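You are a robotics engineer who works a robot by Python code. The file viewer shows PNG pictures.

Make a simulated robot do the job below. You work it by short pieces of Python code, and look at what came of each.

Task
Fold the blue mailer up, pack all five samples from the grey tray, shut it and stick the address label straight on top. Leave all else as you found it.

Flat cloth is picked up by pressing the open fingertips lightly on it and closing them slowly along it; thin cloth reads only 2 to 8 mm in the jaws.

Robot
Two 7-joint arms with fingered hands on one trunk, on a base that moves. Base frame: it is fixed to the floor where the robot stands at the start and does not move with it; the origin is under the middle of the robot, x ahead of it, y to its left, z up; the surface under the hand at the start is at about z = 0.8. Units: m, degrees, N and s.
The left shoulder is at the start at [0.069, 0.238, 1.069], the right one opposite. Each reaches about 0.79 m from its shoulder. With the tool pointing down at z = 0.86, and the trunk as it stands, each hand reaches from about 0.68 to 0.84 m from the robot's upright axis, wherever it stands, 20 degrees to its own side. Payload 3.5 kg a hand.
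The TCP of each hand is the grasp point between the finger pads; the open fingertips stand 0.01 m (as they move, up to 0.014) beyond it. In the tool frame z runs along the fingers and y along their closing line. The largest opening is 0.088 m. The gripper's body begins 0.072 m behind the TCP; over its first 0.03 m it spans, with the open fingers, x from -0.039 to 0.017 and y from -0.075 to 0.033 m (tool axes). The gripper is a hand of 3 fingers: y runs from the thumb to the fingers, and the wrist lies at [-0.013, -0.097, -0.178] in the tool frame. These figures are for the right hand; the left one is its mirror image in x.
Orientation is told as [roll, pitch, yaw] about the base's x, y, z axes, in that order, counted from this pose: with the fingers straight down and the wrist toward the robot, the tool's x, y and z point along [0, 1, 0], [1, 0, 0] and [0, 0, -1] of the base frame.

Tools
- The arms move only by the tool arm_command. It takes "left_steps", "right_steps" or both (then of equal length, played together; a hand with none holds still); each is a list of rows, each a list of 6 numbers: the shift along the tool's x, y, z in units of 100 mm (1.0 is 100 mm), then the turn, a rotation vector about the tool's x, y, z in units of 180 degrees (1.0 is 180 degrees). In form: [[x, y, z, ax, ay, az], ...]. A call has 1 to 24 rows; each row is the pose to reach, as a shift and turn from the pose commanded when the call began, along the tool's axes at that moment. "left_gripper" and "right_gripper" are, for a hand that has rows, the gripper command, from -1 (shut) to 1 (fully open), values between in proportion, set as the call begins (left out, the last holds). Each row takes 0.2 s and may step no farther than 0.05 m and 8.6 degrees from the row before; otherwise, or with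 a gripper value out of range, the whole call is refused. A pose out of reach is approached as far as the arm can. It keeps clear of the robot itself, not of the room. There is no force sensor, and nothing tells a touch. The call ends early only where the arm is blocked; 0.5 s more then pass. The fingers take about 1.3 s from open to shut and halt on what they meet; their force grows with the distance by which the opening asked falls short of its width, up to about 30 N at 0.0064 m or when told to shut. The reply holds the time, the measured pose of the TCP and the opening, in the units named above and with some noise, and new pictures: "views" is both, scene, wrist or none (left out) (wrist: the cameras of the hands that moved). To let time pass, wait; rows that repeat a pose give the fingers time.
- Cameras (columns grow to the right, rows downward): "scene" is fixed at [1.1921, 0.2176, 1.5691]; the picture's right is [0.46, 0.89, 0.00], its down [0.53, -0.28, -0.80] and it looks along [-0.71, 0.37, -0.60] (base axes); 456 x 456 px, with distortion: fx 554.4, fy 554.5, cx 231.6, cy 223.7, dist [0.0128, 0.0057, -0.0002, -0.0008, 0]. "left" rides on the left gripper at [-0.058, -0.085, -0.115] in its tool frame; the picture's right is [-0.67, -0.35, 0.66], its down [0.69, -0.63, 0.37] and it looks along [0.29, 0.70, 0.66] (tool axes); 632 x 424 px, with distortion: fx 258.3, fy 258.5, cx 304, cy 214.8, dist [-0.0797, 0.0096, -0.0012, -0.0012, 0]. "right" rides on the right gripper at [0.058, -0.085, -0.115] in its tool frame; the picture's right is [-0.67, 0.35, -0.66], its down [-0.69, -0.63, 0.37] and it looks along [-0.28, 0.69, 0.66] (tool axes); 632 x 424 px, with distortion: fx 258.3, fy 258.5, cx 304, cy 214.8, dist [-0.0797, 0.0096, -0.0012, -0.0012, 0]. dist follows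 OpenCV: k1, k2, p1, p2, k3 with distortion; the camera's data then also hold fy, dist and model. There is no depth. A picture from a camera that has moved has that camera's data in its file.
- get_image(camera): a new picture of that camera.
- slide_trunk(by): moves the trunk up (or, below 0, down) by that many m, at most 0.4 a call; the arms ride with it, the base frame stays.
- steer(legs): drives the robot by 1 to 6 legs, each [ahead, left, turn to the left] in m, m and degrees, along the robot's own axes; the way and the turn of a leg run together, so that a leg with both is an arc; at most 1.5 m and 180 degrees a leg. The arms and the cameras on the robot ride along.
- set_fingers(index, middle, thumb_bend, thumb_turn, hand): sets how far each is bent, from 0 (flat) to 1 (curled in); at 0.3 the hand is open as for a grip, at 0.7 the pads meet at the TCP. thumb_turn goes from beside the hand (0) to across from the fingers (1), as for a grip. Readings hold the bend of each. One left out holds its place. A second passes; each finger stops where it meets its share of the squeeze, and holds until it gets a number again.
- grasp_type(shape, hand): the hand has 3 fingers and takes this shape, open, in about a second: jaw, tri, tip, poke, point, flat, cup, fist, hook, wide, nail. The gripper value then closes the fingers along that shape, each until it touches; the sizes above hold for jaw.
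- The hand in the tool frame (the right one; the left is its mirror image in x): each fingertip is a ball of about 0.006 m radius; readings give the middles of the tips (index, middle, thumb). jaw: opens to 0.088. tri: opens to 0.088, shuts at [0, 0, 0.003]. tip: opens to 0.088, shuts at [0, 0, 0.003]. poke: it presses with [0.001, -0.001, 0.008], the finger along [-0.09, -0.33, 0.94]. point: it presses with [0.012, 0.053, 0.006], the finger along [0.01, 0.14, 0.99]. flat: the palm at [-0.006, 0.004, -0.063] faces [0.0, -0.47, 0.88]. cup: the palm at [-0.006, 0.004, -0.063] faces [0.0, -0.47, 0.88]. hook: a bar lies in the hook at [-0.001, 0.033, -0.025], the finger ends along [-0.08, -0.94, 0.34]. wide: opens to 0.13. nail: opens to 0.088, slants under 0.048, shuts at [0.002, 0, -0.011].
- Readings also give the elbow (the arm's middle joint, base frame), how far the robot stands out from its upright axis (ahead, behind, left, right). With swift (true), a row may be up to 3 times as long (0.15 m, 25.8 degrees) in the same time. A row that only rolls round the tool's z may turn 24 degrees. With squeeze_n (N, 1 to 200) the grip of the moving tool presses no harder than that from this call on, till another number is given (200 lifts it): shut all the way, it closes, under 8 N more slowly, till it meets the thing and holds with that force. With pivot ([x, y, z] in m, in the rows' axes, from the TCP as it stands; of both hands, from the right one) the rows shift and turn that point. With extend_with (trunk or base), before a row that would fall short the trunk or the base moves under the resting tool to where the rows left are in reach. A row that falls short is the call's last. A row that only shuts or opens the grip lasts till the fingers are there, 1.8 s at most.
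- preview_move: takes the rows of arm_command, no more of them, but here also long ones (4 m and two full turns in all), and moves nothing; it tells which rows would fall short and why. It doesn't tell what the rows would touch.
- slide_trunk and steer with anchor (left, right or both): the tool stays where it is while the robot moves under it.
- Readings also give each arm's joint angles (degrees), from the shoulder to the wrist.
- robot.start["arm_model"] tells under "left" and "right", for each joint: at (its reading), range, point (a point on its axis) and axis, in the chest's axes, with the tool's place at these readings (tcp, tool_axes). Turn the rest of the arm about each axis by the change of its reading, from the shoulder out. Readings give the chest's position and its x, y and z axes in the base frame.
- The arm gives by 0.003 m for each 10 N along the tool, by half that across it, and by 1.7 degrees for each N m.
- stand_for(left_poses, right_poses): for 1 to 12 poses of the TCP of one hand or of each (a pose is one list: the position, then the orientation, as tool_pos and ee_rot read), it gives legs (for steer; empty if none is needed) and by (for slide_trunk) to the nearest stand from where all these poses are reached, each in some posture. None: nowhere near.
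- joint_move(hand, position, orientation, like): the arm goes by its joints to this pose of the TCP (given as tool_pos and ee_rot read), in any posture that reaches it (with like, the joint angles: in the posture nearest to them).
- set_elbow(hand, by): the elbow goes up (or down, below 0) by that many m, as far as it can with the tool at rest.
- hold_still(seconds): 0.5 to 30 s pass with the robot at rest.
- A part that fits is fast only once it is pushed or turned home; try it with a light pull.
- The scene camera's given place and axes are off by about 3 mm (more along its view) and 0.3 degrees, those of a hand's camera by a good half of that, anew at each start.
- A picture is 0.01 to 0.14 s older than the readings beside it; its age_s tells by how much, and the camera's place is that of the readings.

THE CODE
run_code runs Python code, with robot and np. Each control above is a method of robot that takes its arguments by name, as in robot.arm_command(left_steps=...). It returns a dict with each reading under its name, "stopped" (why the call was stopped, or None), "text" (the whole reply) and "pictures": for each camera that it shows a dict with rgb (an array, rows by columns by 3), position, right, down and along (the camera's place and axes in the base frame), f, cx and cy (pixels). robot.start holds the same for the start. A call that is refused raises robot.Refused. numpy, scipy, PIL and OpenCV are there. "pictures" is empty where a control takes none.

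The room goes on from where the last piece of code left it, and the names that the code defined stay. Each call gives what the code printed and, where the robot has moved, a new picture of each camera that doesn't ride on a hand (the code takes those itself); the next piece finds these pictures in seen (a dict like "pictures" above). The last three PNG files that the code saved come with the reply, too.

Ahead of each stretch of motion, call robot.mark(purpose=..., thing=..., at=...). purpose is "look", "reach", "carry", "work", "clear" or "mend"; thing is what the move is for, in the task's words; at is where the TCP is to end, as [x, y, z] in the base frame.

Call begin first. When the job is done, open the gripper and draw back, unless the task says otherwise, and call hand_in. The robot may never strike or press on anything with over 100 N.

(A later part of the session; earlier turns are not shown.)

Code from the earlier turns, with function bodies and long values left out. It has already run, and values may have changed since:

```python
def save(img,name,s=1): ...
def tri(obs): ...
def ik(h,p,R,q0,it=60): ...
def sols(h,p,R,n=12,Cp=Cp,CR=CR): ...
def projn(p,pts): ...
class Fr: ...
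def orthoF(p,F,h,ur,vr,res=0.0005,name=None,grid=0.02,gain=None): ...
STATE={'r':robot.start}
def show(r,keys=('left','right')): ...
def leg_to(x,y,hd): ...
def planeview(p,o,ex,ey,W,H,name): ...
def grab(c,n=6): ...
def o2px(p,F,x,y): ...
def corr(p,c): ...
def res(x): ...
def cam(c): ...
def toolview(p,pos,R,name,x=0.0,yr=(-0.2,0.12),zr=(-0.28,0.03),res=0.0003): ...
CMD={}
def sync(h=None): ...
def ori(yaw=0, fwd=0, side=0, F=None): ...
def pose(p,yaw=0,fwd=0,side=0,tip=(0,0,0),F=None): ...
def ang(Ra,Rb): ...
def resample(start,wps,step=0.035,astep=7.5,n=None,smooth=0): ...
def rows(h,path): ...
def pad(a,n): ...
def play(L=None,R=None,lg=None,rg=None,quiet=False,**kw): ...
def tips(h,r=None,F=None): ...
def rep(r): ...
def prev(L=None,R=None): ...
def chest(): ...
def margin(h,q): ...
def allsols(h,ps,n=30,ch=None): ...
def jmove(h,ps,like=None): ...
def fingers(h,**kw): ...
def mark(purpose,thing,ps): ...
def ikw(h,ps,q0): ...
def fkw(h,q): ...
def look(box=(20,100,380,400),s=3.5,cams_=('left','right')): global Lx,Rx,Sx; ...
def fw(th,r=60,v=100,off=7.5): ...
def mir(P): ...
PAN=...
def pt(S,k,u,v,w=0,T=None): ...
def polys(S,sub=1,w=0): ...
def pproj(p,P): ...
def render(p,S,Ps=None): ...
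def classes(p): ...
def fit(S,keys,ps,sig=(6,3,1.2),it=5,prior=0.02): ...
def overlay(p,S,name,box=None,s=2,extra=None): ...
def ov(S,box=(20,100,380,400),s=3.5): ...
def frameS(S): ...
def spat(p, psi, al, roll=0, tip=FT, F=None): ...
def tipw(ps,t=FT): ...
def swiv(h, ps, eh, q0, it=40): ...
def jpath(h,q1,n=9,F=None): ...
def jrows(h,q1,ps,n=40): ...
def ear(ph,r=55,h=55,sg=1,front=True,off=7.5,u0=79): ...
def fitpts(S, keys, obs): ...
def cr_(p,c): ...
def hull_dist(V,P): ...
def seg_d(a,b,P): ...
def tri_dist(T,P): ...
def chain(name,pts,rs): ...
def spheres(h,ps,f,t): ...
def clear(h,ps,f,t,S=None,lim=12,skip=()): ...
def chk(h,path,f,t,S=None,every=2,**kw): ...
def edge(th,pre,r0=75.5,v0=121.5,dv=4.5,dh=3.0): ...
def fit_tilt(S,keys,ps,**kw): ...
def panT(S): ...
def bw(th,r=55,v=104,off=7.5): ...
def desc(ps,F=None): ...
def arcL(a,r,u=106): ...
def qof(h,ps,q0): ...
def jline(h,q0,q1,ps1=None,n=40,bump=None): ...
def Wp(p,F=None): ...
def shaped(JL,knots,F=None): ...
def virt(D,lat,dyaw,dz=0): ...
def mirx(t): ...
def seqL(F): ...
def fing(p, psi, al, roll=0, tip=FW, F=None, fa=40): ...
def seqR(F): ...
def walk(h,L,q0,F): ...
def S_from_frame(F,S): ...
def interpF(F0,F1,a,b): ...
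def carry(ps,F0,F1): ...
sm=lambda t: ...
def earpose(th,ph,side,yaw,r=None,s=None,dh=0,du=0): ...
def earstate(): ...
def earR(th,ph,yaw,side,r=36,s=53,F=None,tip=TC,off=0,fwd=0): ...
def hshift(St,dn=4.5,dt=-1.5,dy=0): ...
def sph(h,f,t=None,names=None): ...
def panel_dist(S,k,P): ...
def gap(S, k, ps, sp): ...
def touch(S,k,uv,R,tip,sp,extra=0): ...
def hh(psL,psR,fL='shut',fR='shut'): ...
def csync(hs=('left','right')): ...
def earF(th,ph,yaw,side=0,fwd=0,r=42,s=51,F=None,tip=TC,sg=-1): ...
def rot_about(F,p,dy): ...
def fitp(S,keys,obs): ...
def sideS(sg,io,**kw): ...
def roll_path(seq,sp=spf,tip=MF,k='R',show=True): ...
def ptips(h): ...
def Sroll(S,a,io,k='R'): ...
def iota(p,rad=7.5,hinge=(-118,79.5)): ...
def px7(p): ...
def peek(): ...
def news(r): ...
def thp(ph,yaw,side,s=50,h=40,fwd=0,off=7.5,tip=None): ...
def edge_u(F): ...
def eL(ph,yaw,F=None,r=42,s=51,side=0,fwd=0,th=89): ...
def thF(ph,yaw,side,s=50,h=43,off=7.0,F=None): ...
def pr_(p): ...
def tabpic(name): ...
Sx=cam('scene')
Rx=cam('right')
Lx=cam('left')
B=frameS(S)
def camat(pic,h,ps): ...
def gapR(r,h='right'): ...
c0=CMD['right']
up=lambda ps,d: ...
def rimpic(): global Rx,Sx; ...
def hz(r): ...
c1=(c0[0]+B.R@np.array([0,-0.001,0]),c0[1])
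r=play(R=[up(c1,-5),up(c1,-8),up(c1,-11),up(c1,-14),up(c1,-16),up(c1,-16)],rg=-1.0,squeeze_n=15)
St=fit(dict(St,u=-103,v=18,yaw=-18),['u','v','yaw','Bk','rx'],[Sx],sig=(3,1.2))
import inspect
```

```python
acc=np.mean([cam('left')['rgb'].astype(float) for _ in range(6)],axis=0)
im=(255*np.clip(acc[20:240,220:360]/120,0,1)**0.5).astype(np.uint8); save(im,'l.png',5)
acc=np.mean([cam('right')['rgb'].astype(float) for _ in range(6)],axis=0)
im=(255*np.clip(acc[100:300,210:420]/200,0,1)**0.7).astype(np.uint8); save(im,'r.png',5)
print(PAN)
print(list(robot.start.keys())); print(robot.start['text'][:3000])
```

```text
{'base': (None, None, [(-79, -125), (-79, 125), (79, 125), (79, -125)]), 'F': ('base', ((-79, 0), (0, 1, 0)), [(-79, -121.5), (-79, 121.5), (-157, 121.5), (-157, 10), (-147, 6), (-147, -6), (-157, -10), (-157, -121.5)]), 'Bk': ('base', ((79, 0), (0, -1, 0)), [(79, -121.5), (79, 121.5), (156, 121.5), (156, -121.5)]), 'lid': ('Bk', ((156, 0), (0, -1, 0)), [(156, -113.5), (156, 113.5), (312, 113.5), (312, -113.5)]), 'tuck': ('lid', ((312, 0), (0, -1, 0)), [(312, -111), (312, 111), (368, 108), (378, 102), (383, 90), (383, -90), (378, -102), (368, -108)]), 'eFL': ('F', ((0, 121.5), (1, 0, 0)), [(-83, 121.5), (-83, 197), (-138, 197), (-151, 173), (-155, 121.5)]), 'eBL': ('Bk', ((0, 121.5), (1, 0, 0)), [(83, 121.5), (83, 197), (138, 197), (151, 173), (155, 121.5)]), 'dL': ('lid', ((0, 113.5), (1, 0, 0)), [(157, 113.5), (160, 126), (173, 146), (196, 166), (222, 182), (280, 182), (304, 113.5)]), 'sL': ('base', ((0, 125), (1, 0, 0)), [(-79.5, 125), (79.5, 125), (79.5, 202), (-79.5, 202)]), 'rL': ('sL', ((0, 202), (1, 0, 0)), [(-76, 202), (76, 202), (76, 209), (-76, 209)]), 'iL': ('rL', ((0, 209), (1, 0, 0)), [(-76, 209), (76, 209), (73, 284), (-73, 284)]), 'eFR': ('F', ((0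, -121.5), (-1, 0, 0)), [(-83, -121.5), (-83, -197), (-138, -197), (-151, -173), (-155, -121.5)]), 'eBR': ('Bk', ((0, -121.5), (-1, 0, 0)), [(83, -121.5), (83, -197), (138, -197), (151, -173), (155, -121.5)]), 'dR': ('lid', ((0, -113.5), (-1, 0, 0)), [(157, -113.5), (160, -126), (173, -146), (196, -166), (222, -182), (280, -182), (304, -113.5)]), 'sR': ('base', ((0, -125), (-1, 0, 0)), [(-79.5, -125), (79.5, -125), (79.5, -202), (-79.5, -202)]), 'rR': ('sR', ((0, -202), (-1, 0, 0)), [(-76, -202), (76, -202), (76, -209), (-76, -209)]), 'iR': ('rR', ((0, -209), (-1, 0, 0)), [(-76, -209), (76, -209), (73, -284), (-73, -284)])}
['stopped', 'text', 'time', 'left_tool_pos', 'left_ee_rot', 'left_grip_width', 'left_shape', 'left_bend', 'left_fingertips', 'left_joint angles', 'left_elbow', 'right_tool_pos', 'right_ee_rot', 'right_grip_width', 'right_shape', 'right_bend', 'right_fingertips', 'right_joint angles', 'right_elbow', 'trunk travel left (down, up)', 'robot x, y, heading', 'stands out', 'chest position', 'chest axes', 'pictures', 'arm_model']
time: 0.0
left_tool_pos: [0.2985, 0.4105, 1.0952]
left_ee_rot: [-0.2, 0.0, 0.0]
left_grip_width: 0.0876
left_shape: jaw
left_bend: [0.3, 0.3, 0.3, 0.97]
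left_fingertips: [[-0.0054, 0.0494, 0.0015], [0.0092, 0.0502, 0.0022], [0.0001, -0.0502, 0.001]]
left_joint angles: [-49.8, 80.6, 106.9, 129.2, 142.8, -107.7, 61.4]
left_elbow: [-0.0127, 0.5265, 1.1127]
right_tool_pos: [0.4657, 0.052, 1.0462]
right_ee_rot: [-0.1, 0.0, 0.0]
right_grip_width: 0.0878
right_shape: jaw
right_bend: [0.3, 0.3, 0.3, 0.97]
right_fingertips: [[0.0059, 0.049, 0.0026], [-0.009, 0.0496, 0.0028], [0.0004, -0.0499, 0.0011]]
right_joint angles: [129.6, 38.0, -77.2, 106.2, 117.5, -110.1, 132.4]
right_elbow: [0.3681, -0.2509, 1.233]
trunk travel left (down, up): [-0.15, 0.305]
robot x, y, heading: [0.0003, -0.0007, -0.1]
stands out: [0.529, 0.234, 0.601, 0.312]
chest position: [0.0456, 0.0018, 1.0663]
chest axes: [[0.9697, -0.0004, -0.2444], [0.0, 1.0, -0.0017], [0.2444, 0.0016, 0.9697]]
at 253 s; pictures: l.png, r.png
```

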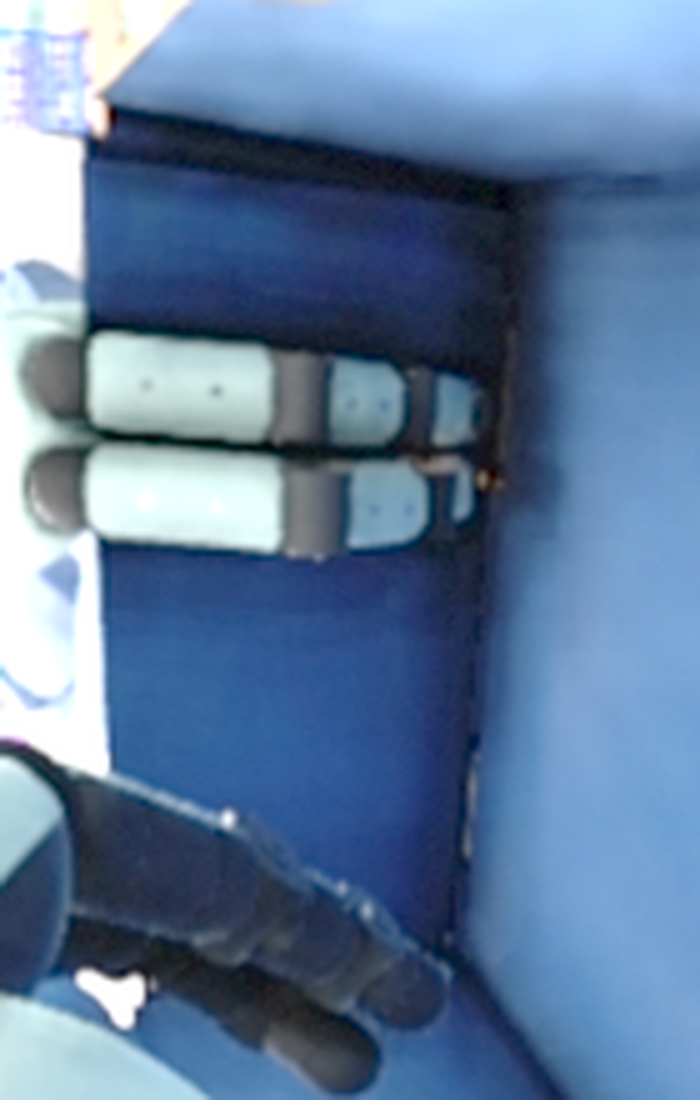

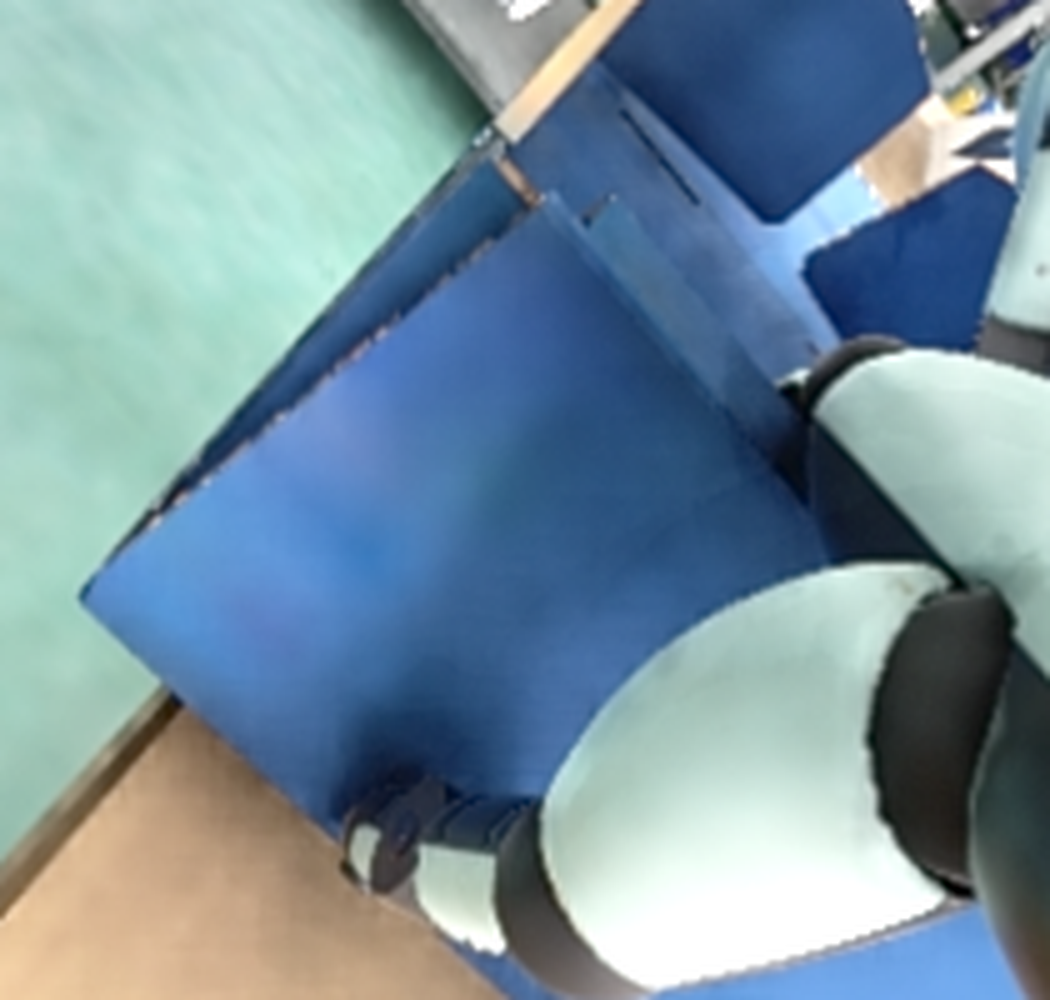

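```python
print(desc(c1),desc(CMD['right']),desc(CMD['left']))
Lw=[pose((10,45,105),-95,0,33),pose((-22,118,112),-90,0,25)]
Lp=resample(CMD['left'],Lw,smooth=1)
Rp=resample(CMD['right'],[up(c1,5)],n=3)
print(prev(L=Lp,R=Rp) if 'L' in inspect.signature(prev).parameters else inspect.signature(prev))
mark('reach','left ears of the mailer (to set the long walls upright)',Lp[-1])
# right first settles, left follows
r=play(L=Lp,R=Rp,lg=0.3,rg=-1,squeeze_n=30); news(r); print(gapR(r))
look()
St['rx']=0; St['u'],St['v']=-104,20
St=fit(St,['u','v','yaw','Bk','rx'],[Sx],sig=(3,1.2)); overlay(Sx,St,'s.png',box=(20,100,280,300),s=4.5)
```

```text
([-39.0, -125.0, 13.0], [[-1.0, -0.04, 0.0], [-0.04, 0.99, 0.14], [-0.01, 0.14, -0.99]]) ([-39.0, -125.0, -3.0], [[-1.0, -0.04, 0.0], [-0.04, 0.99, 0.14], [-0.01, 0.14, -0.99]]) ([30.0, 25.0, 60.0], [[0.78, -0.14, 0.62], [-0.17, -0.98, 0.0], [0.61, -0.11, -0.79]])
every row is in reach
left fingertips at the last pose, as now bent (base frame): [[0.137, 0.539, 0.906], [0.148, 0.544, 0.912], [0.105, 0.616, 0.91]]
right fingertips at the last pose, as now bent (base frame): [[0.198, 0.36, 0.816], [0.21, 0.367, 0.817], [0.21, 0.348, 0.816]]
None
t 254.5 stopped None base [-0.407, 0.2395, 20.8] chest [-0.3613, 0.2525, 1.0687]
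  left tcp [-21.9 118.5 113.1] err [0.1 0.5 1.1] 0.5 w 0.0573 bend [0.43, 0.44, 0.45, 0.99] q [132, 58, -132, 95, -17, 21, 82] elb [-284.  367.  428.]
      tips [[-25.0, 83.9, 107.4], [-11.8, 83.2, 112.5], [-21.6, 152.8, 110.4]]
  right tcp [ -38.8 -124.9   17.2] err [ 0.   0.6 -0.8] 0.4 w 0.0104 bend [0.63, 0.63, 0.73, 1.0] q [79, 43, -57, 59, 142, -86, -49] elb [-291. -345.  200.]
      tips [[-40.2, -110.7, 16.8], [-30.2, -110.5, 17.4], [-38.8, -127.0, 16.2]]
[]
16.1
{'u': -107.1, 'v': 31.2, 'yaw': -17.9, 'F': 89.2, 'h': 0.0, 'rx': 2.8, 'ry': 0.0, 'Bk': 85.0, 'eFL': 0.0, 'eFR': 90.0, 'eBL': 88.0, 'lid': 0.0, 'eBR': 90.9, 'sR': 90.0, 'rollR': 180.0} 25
at 255 s; pictures: scene, l.png, r.png, s.png
```

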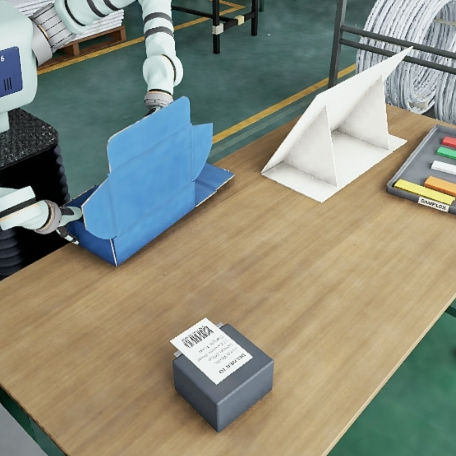

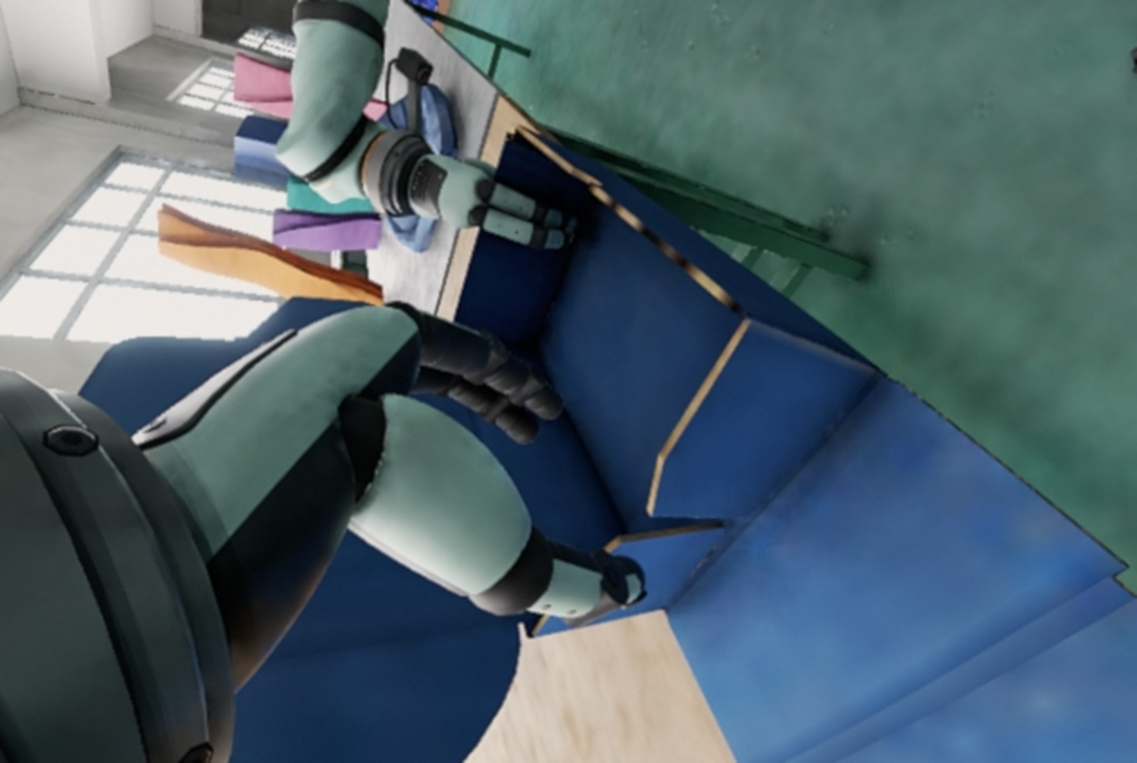

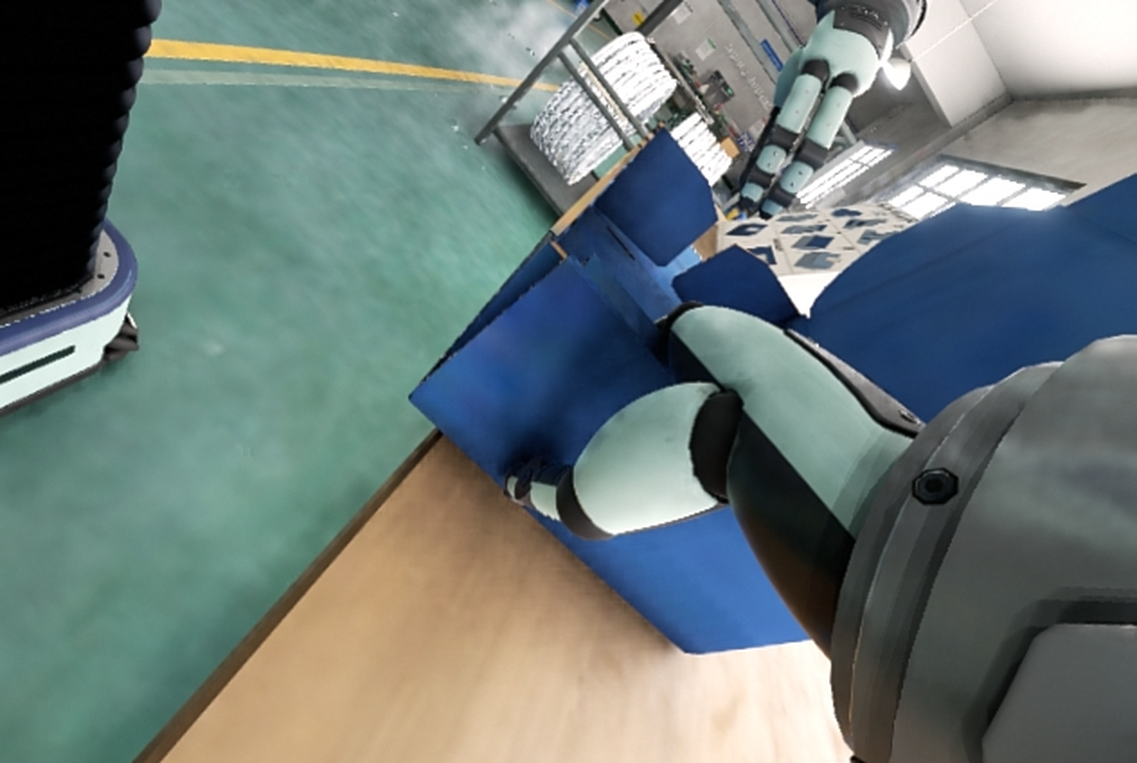

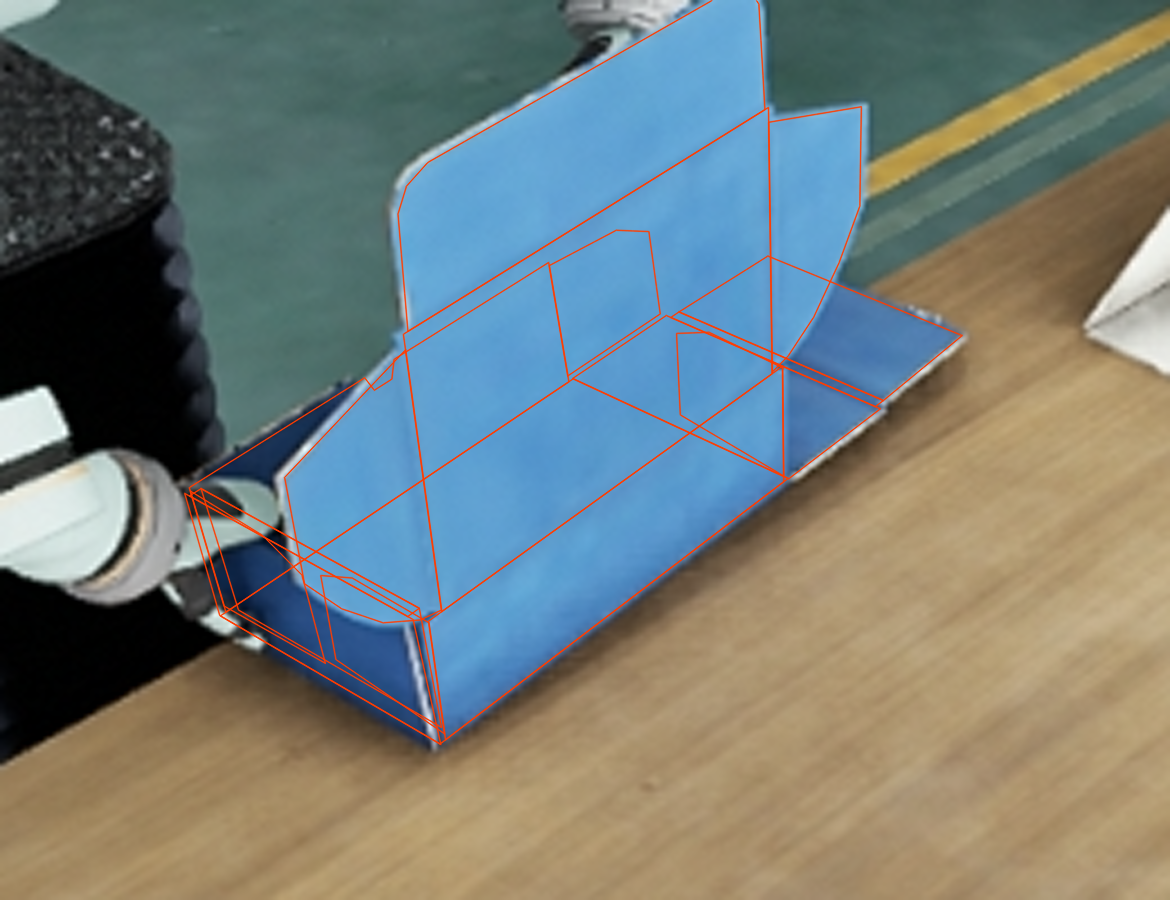

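```python
def T2(a,b,s=1.8,pa=None,pb=None):
    o=tri([(pa or Lx,(np.array(a)+.5)/s-.5),(pb or Rx,(np.array(b)+.5)/s-.5)]); return o
try:
    for n,a,b in [('FL hinge top',(745,321),(665,129)),('FL high',(660,460),(709,183)),('FL tip top',(651,514),(717,220)),('BL tip top',(615,541),(735,246)),('BL tip bot',(720,525),(672,283))]:
        o=T2(a,b); print(n,o)
except Exception as e: print(e)
```

```text
FL hinge top (array([0.06236915, 0.55427619, 0.8875771 ]), [array([-2.1,  2.3]), array([-1. , -0.7])])
FL high (array([0.10463503, 0.57752248, 0.88973231]), [array([-0.7,  0.4]), array([-0.4, -0.1])])
FL tip top (array([0.12648575, 0.59013048, 0.87968543]), [array([-0.4,  0.2]), array([-0.2, -0. ])])
BL tip top (array([0.14908332, 0.59501169, 0.88029805]), [array([ 0.3, -0.1]), array([0.2, 0. ])])
BL tip bot (array([0.14484117, 0.59542439, 0.82710848]), [array([-0.3,  0.2]), array([-0.2, -0. ])])
at 255 s; pictures: none, as the robot has not moved
```

```python
for n,a,b in [('FL hinge top',(745,321),(665,129)),('FL high',(660,460),(709,183)),('FL tip top',(651,514),(717,220)),('BL tip top',(615,541),(735,246)),('BL tip bot',(720,525),(672,283))]:
    print(n,(B.l(T2(a,b)[0])*1000).round(1))
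St['eFL']=90
St2=dict(St); St2['h']=6
St2=fit(St2,['u','v','yaw','Bk','rx'],[Sx],sig=(3,1.2))
Sh=hshift(St2); 
overlay(Lx,Sh,'l.png',s=1.8); overlay(Rx,Sh,'r.png',s=1.8)
```

```text
FL hinge top [-85.8 122.8  87.6]
FL high [-37.7 126.2  89.7]
FL tip top [-12.6 128.5  79.7]
BL tip top [ 10.  123.5  80.3]
BL tip bot [  6.3 125.6  27.1]
{'u': -103.7, 'v': 23.4, 'yaw': -17.7, 'F': 89.2, 'h': 6.0, 'rx': 2.8, 'ry': 0.0, 'Bk': 84.6, 'eFL': 90.0, 'eFR': 90.0, 'eBL': 88.0, 'lid': 0.0, 'eBR': 90.9, 'sR': 90.0, 'rollR': 180.0} 16
at 255 s; pictures: l.png, r.png
```

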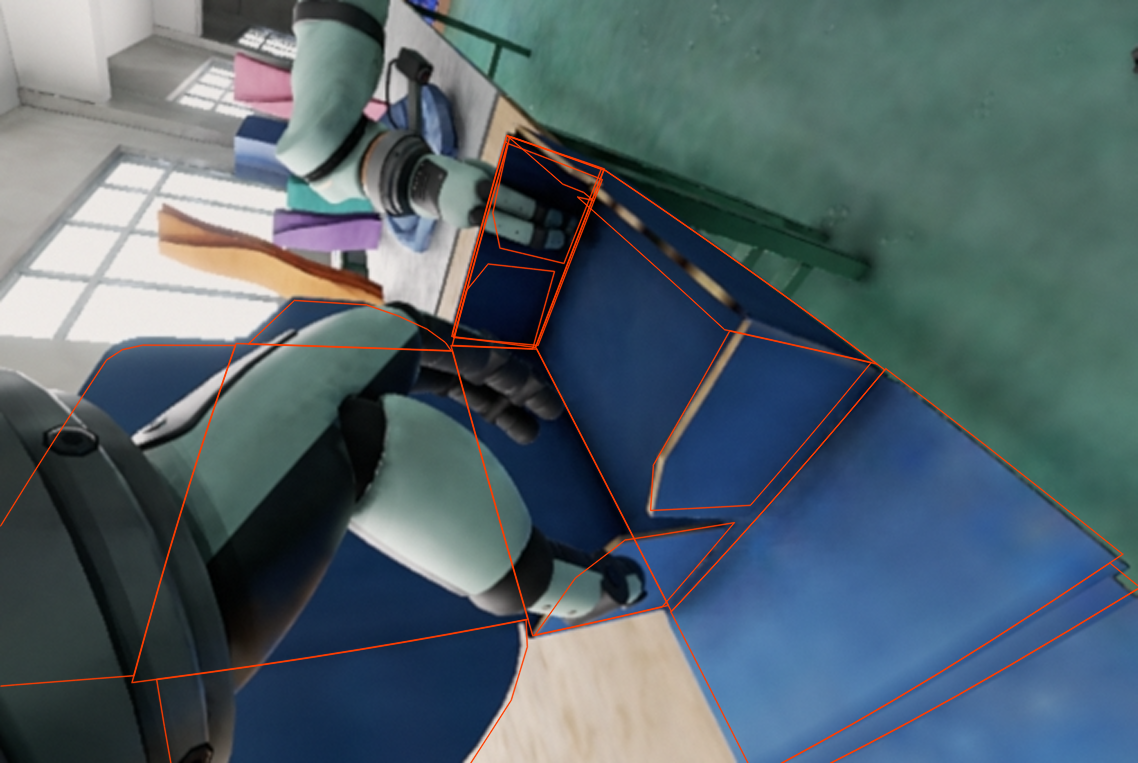

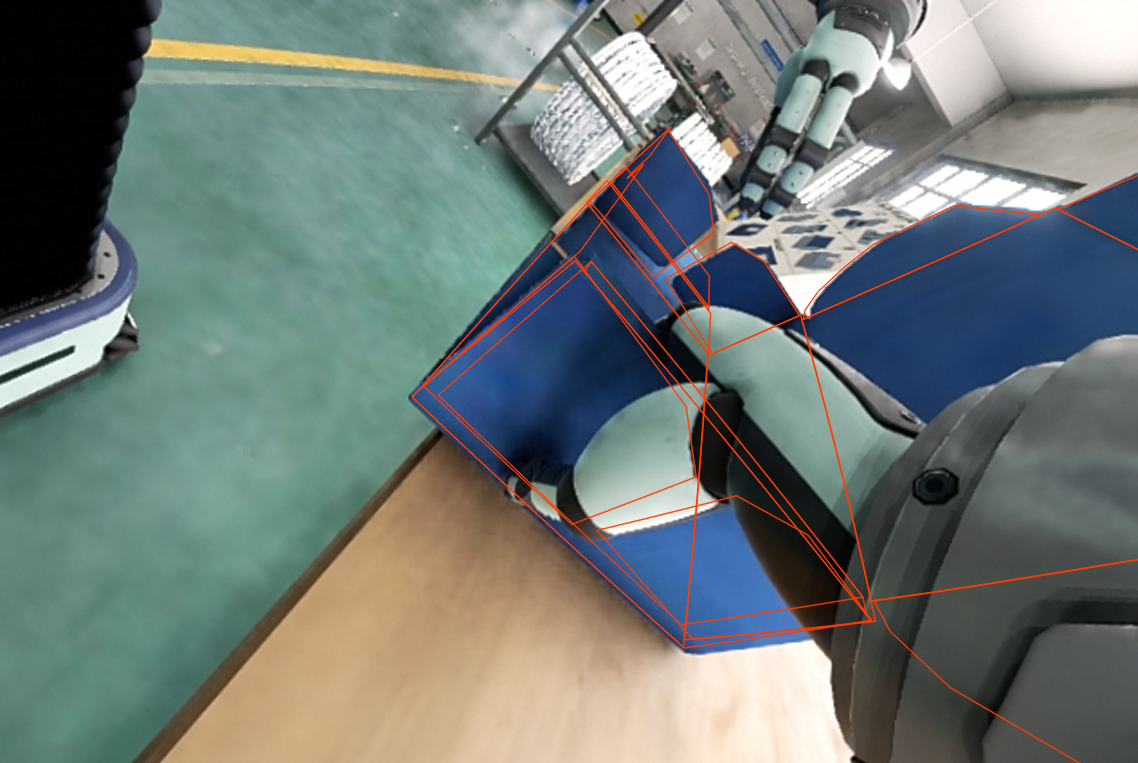

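```python
St=St2
p0=pose((-30,126.5,62),-89,0,25)
Lp=resample(CMD['left'],[pose((-29,126,95),-89,0,25),p0],step=0.025)
mark('reach','front-left ear',p0)
r=play(L=Lp,lg=-0.1,quiet=True); news(r)
r=play(L=[p0],lg=-1,squeeze_n=20,quiet=True); news(r); print(gapR(r,'left'))
p1=pose((-29.5,129,50),-89,0,25); p2=pose((-24.5,129,43),-89,0,19)
mark('work','front wall (set upright by its ear)',p2)
r=play(L=resample(p0,[p1],n=2)+resample(p1,[p2],n=2)); news(r); print(gapR(r))
look()
St['rx']=0; St['h']=0
St=fit(St,['u','v','yaw','Bk','rx'],[Sx],sig=(3,1.2)); overlay(Sx,St,'s.png',box=(20,100,280,300),s=4.5)
```

```text
[]
[]
10.4
t 259.2 stopped None base [-0.407, 0.2395, 20.8] chest [-0.3612, 0.253, 1.0698]
  left tcp [-23.9 130.2  43.7] err [0.6 1.2 0.7] 0.3 w 0.0 bend [0.7, 0.71, 0.69, 1.0] q [121, 56, -129, 90, -16, 23, 79] elb [-262.  367.  387.]
      tips [[-27.6, 126.8, 39.5], [-13.3, 126.8, 44.1], [-24.0, 137.2, 41.9]]
  right tcp [ -39.  -124.4   17.1] err [-0.2  1.1 -0.9] 0.6 w 0.0098 bend [0.64, 0.64, 0.73, 1.0] q [79, 43, -57, 59, 142, -86, -49] elb [-292. -346.  201.]
      tips [[-41.9, -110.9, 16.9], [-29.6, -110.4, 17.3], [-39.1, -126.9, 15.7]]
[]
16.2
{'u': -102.6, 'v': 20.4, 'yaw': -18.1, 'F': 89.2, 'h': 0.0, 'rx': -0.1, 'ry': 0.0, 'Bk': 83.8, 'eFL': 90.0, 'eFR': 90.0, 'eBL': 88.0, 'lid': 0.0, 'eBR': 90.9, 'sR': 90.0, 'rollR': 180.0} 11
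at 259 s; pictures: scene, l.png, r.png, s.png
```

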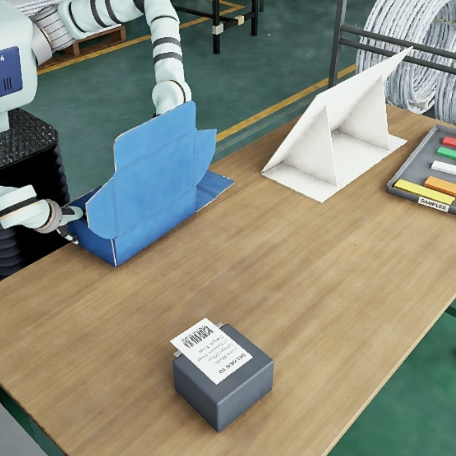

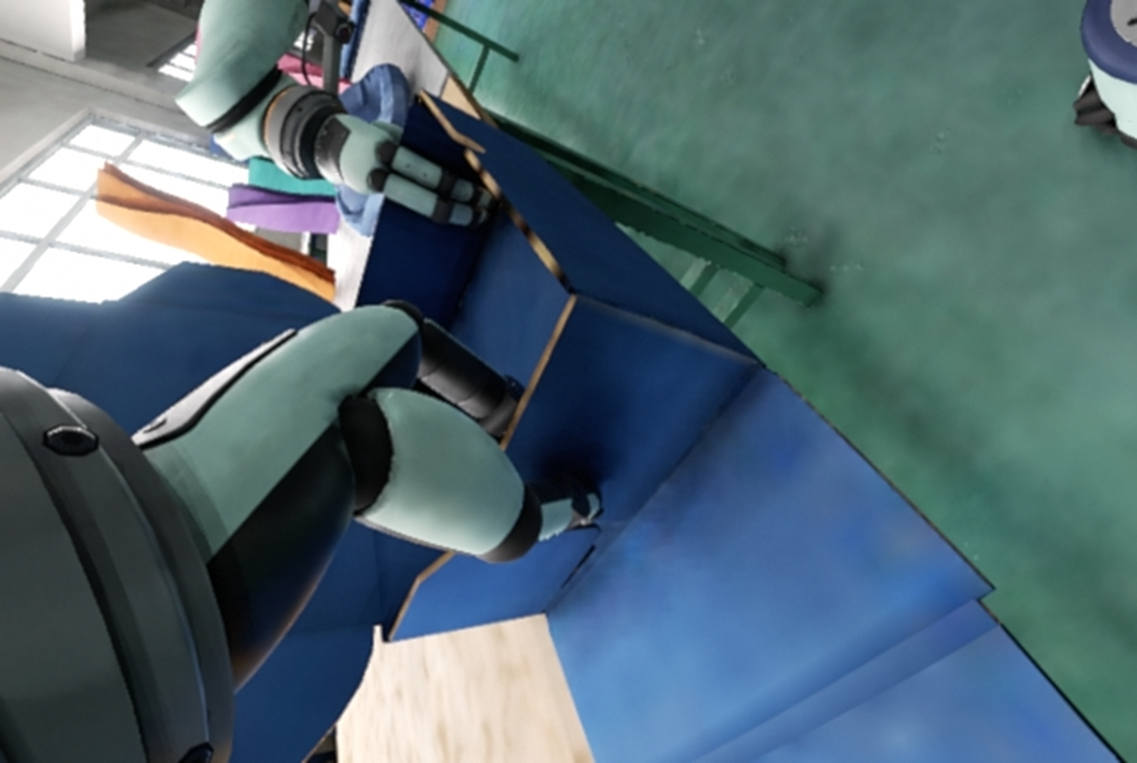

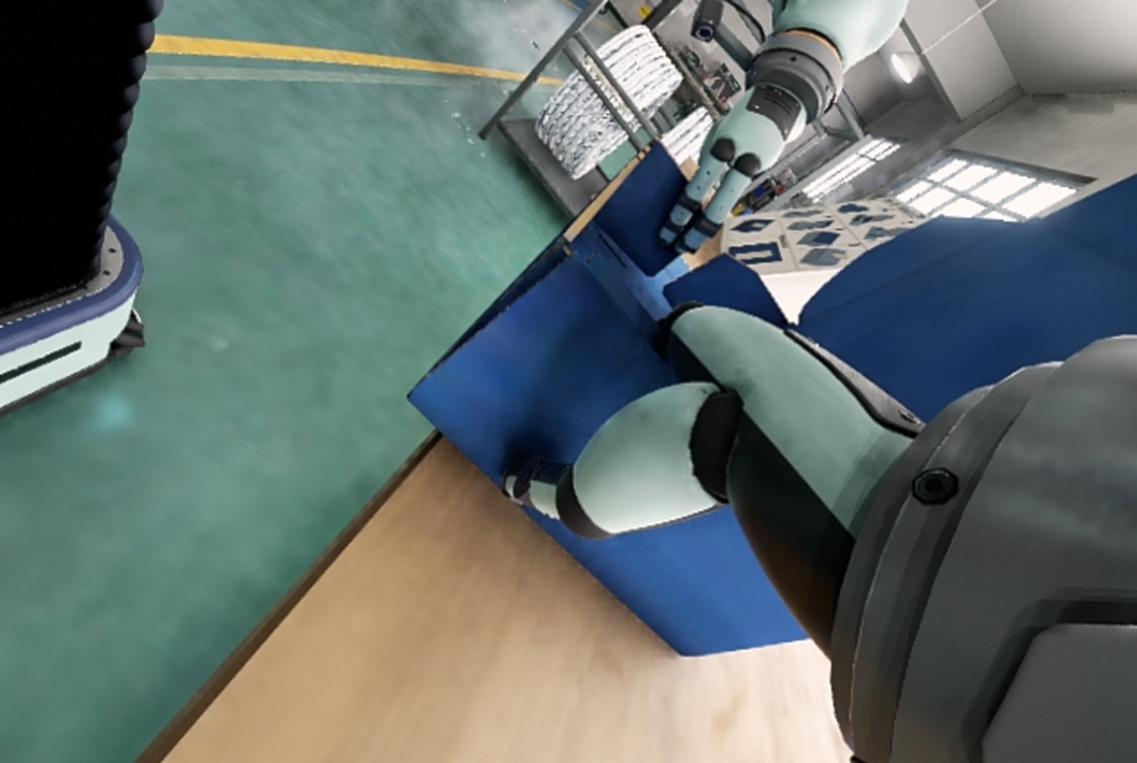

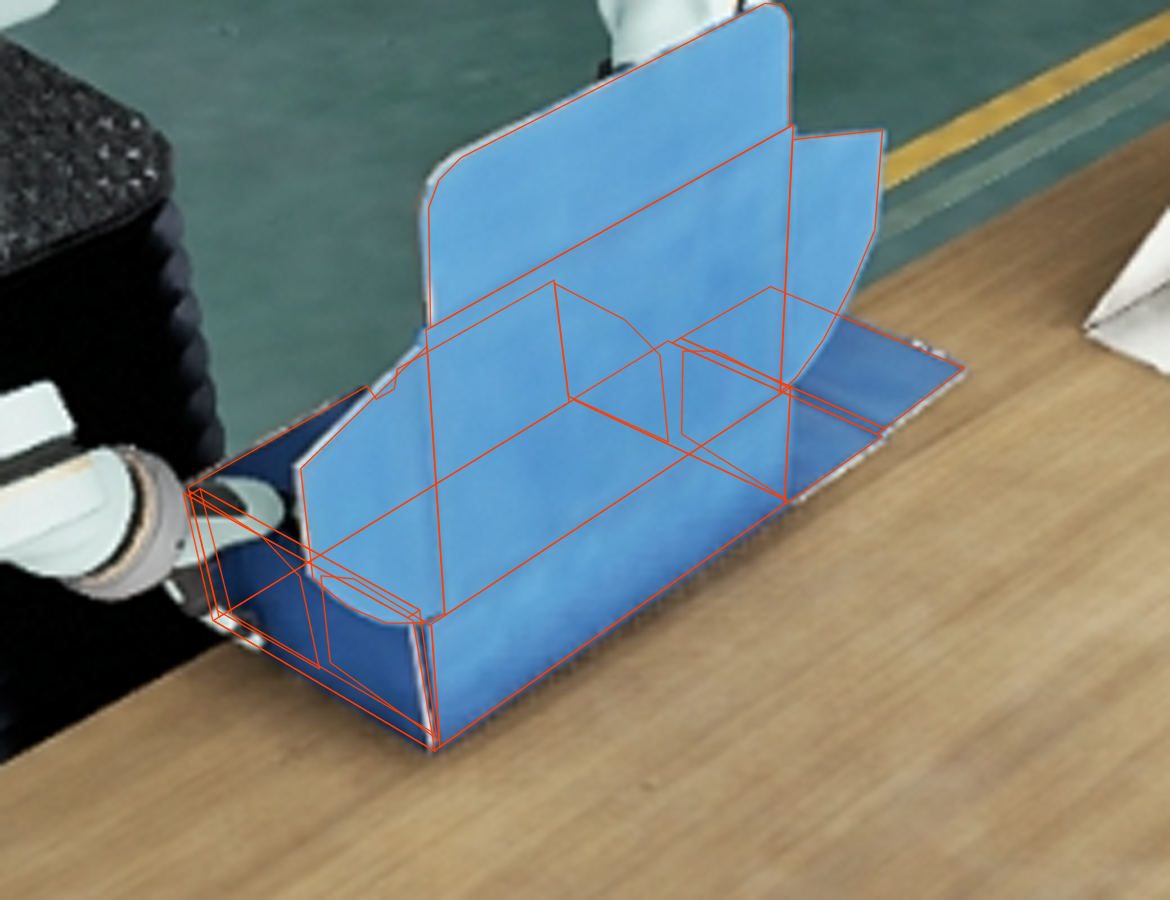

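```python
S=hshift(St); Bold=B
p3=pose((-22,130,39),-89,0,17)
r=play(L=[p3],quiet=True); news(r); print(B.l(np.array(r['left_tool_pos']))*1000)
def cornerpic(name):
    acc=np.mean([cam('right')['rgb'].astype(float) for _ in range(3)],axis=0)
    im=(255*np.clip(acc[110:190,285:385]/200,0,1)**0.7).astype(np.uint8); save(im,name,9)
cornerpic('a.png')
q0=pose((29,127,52),-89,0,30)
Lp=[p3,p3]+resample(p3,[pose((-10,129,50),-89,0,24),q0],step=0.02)
mark('reach','back-left ear',q0)
r=play(L=Lp,lg=-0.35); news(r); print(gapR(r))
cornerpic('b.png'); Lx=cam('left'); save(Lx['rgb'],'l.png',1.8)
```

```text
[]
[-22.41670107 129.16254165  43.1       ]
t 262.3 stopped None base [-0.407, 0.2395, 20.8] chest [-0.361, 0.2529, 1.069]
  left tcp [ 29.4 126.1  50.8] err [ 0.4 -0.9 -1.2] 0.6 w 0.0292 bend [0.57, 0.57, 0.57, 1.0] q [117, 54, -124, 84, -17, 17, 75] elb [-256.  360.  365.]
      tips [[27.4, 106.2, 45.1], [38.8, 106.5, 53.3], [30.4, 147.3, 48.6]]
  right tcp [ -39. -125.   17.] err [-0.1  0.5 -1. ] 0.6 w 0.0099 bend [0.64, 0.64, 0.73, 1.0] q [79, 43, -57, 59, 142, -86, -49] elb [-292. -344.  198.]
      tips [[-41.9, -111.5, 17.0], [-29.6, -110.9, 17.5], [-38.6, -125.0, 16.1]]
[]
13.7
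at 262 s; pictures: scene, a.png, b.png, l.png
```

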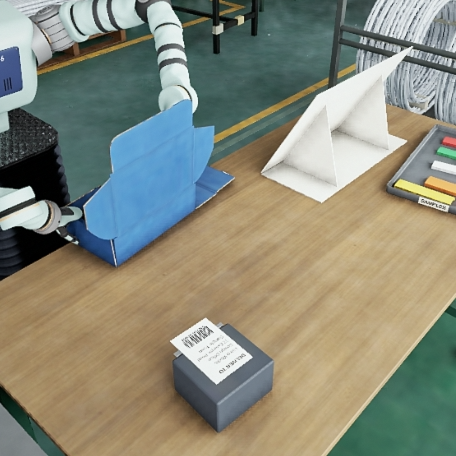

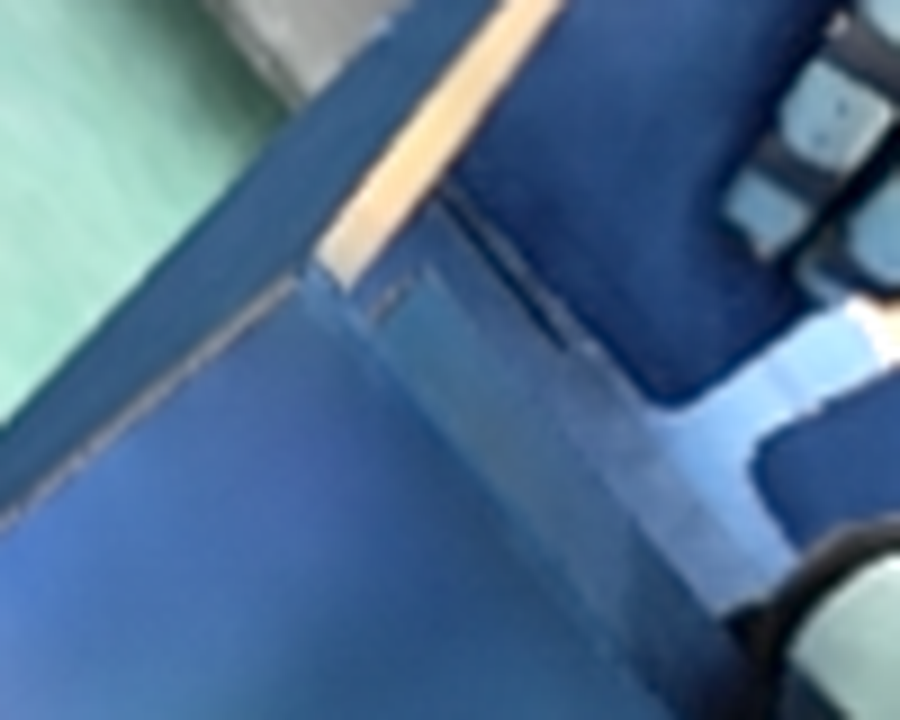

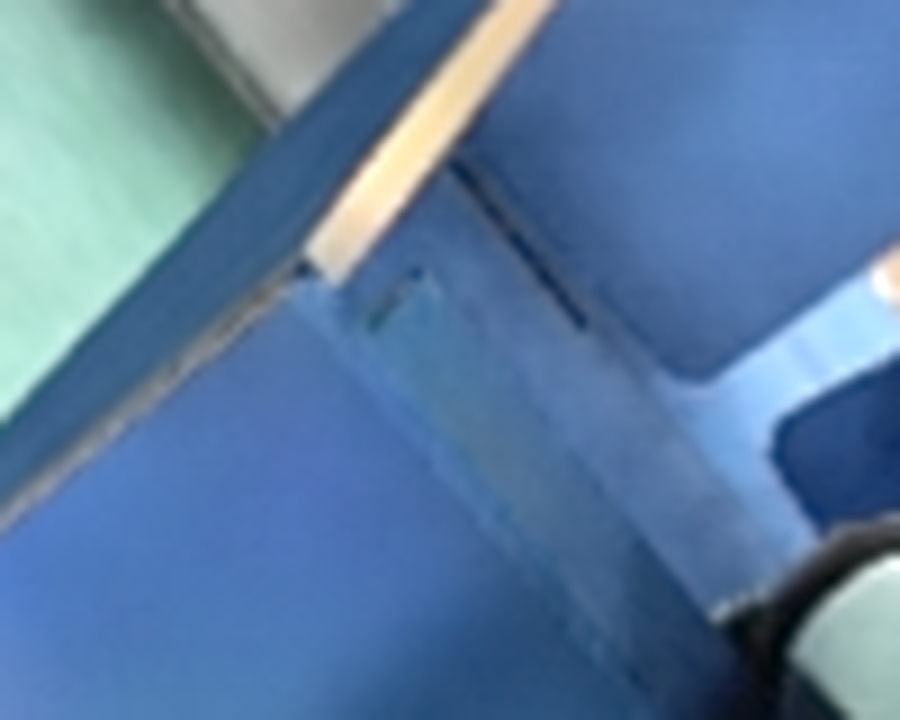

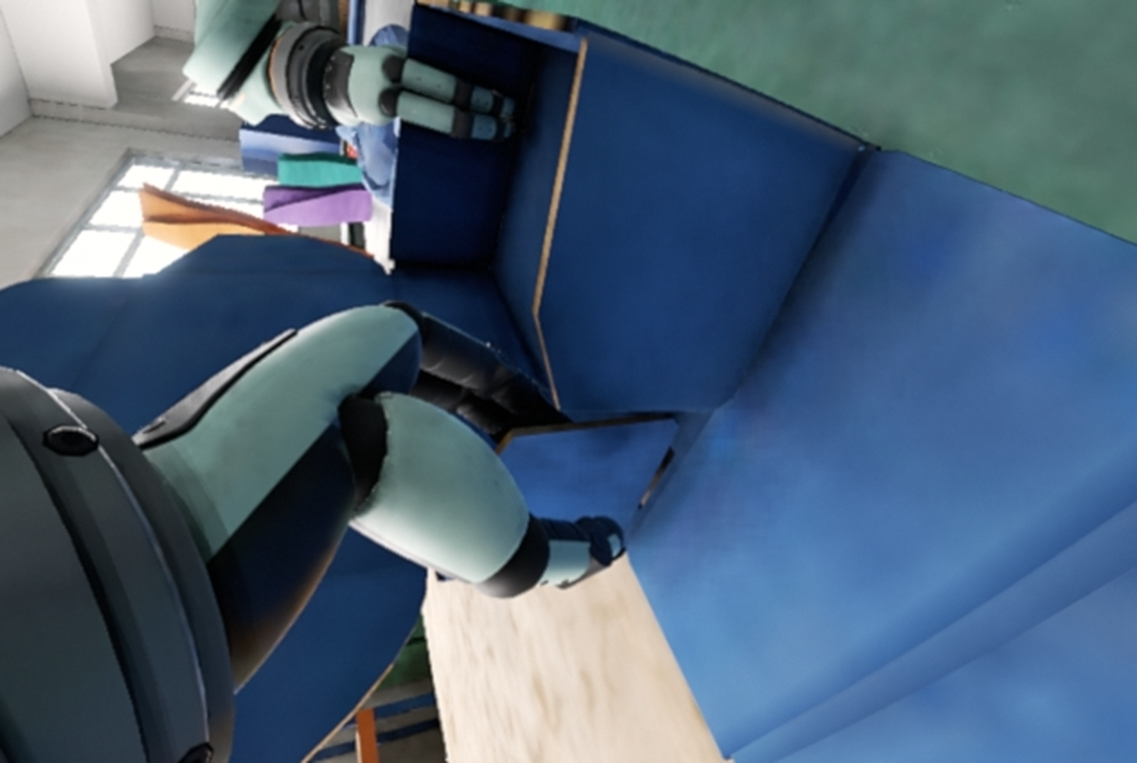

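```python
Sx=cam('scene'); T_=dict(St); T_['rx']=2; T_['h']=4.4
T_=fit(T_,['u','v','yaw','Bk','rx'],[Sx],sig=(3,1.2))
lift=245*np.sin(np.radians(T_['rx'])); print(lift)
r=play(L=[q0],lg=-1,squeeze_n=25,quiet=True); news(r); print(gapR(r,'left'), tips('left',r).round(1))
q1=pose((29,129,52-lift),-89,0,30); q2=pose((22,129.5,52-lift-9.5),-89,0,36.5)
mark('work','back wall (set upright by its ear)',q2)
r=play(L=resample(q0,[q1],n=2)+resample(q1,[q2],n=3)); news(r); print(gapR(r))
look(cams_=('left',))
St=fit(St,['u','v','yaw','Bk','rx'],[Sx],sig=(3,1.2)); overlay(Sx,St,'s.png',box=(20,100,280,300),s=4.5); cornerpic('b.png')
```

```text
{'u': -102.0, 'v': 20.3, 'yaw': -17.8, 'F': 89.2, 'h': 4.4, 'rx': 2.0, 'ry': 0.0, 'Bk': 83.9, 'eFL': 90.0, 'eFR': 90.0, 'eBL': 88.0, 'lid': 0.0, 'eBR': 90.9, 'sR': 90.0, 'rollR': 180.0} 16
8.354020249716186
[]
12.1 [[ 26.2 124.8  46. ]
 [ 38.3 122.   53.7]
 [ 30.2 135.5  48.9]]
t 265.7 stopped None base [-0.4069, 0.2395, 20.8] chest [-0.3628, 0.252, 1.0692]
  left tcp [ 21.6 129.3  36. ] err [-0.4 -0.2  1.9] 0.4 w 0.0 bend [0.7, 0.71, 0.69, 1.0] q [114, 57, -122, 90, -17, 4, 73] elb [-257.  378.  356.]
      tips [[19.8, 127.3, 30.7], [31.0, 124.7, 40.0], [22.7, 136.1, 34.9]]
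  right tcp [ -38.9 -124.7   17.2] err [-0.1  0.8 -0.8] 0.4 w 0.0099 bend [0.64, 0.64, 0.73, 1.0] q [79, 43, -57, 59, 142, -85, -49] elb [-293. -343.  204.]
      tips [[-41.9, -111.2, 17.0], [-29.8, -110.3, 17.1], [-39.1, -127.1, 15.6]]
[]
16.2
{'u': -104.4, 'v': 21.4, 'yaw': -17.4, 'F': 89.2, 'h': 0.0, 'rx': 0.0, 'ry': 0.0, 'Bk': 89.8, 'eFL': 90.0, 'eFR': 90.0, 'eBL': 88.0, 'lid': 0.0, 'eBR': 90.9, 'sR': 90.0, 'rollR': 180.0} 14
at 266 s; pictures: scene, l.png, s.png, b.png
```

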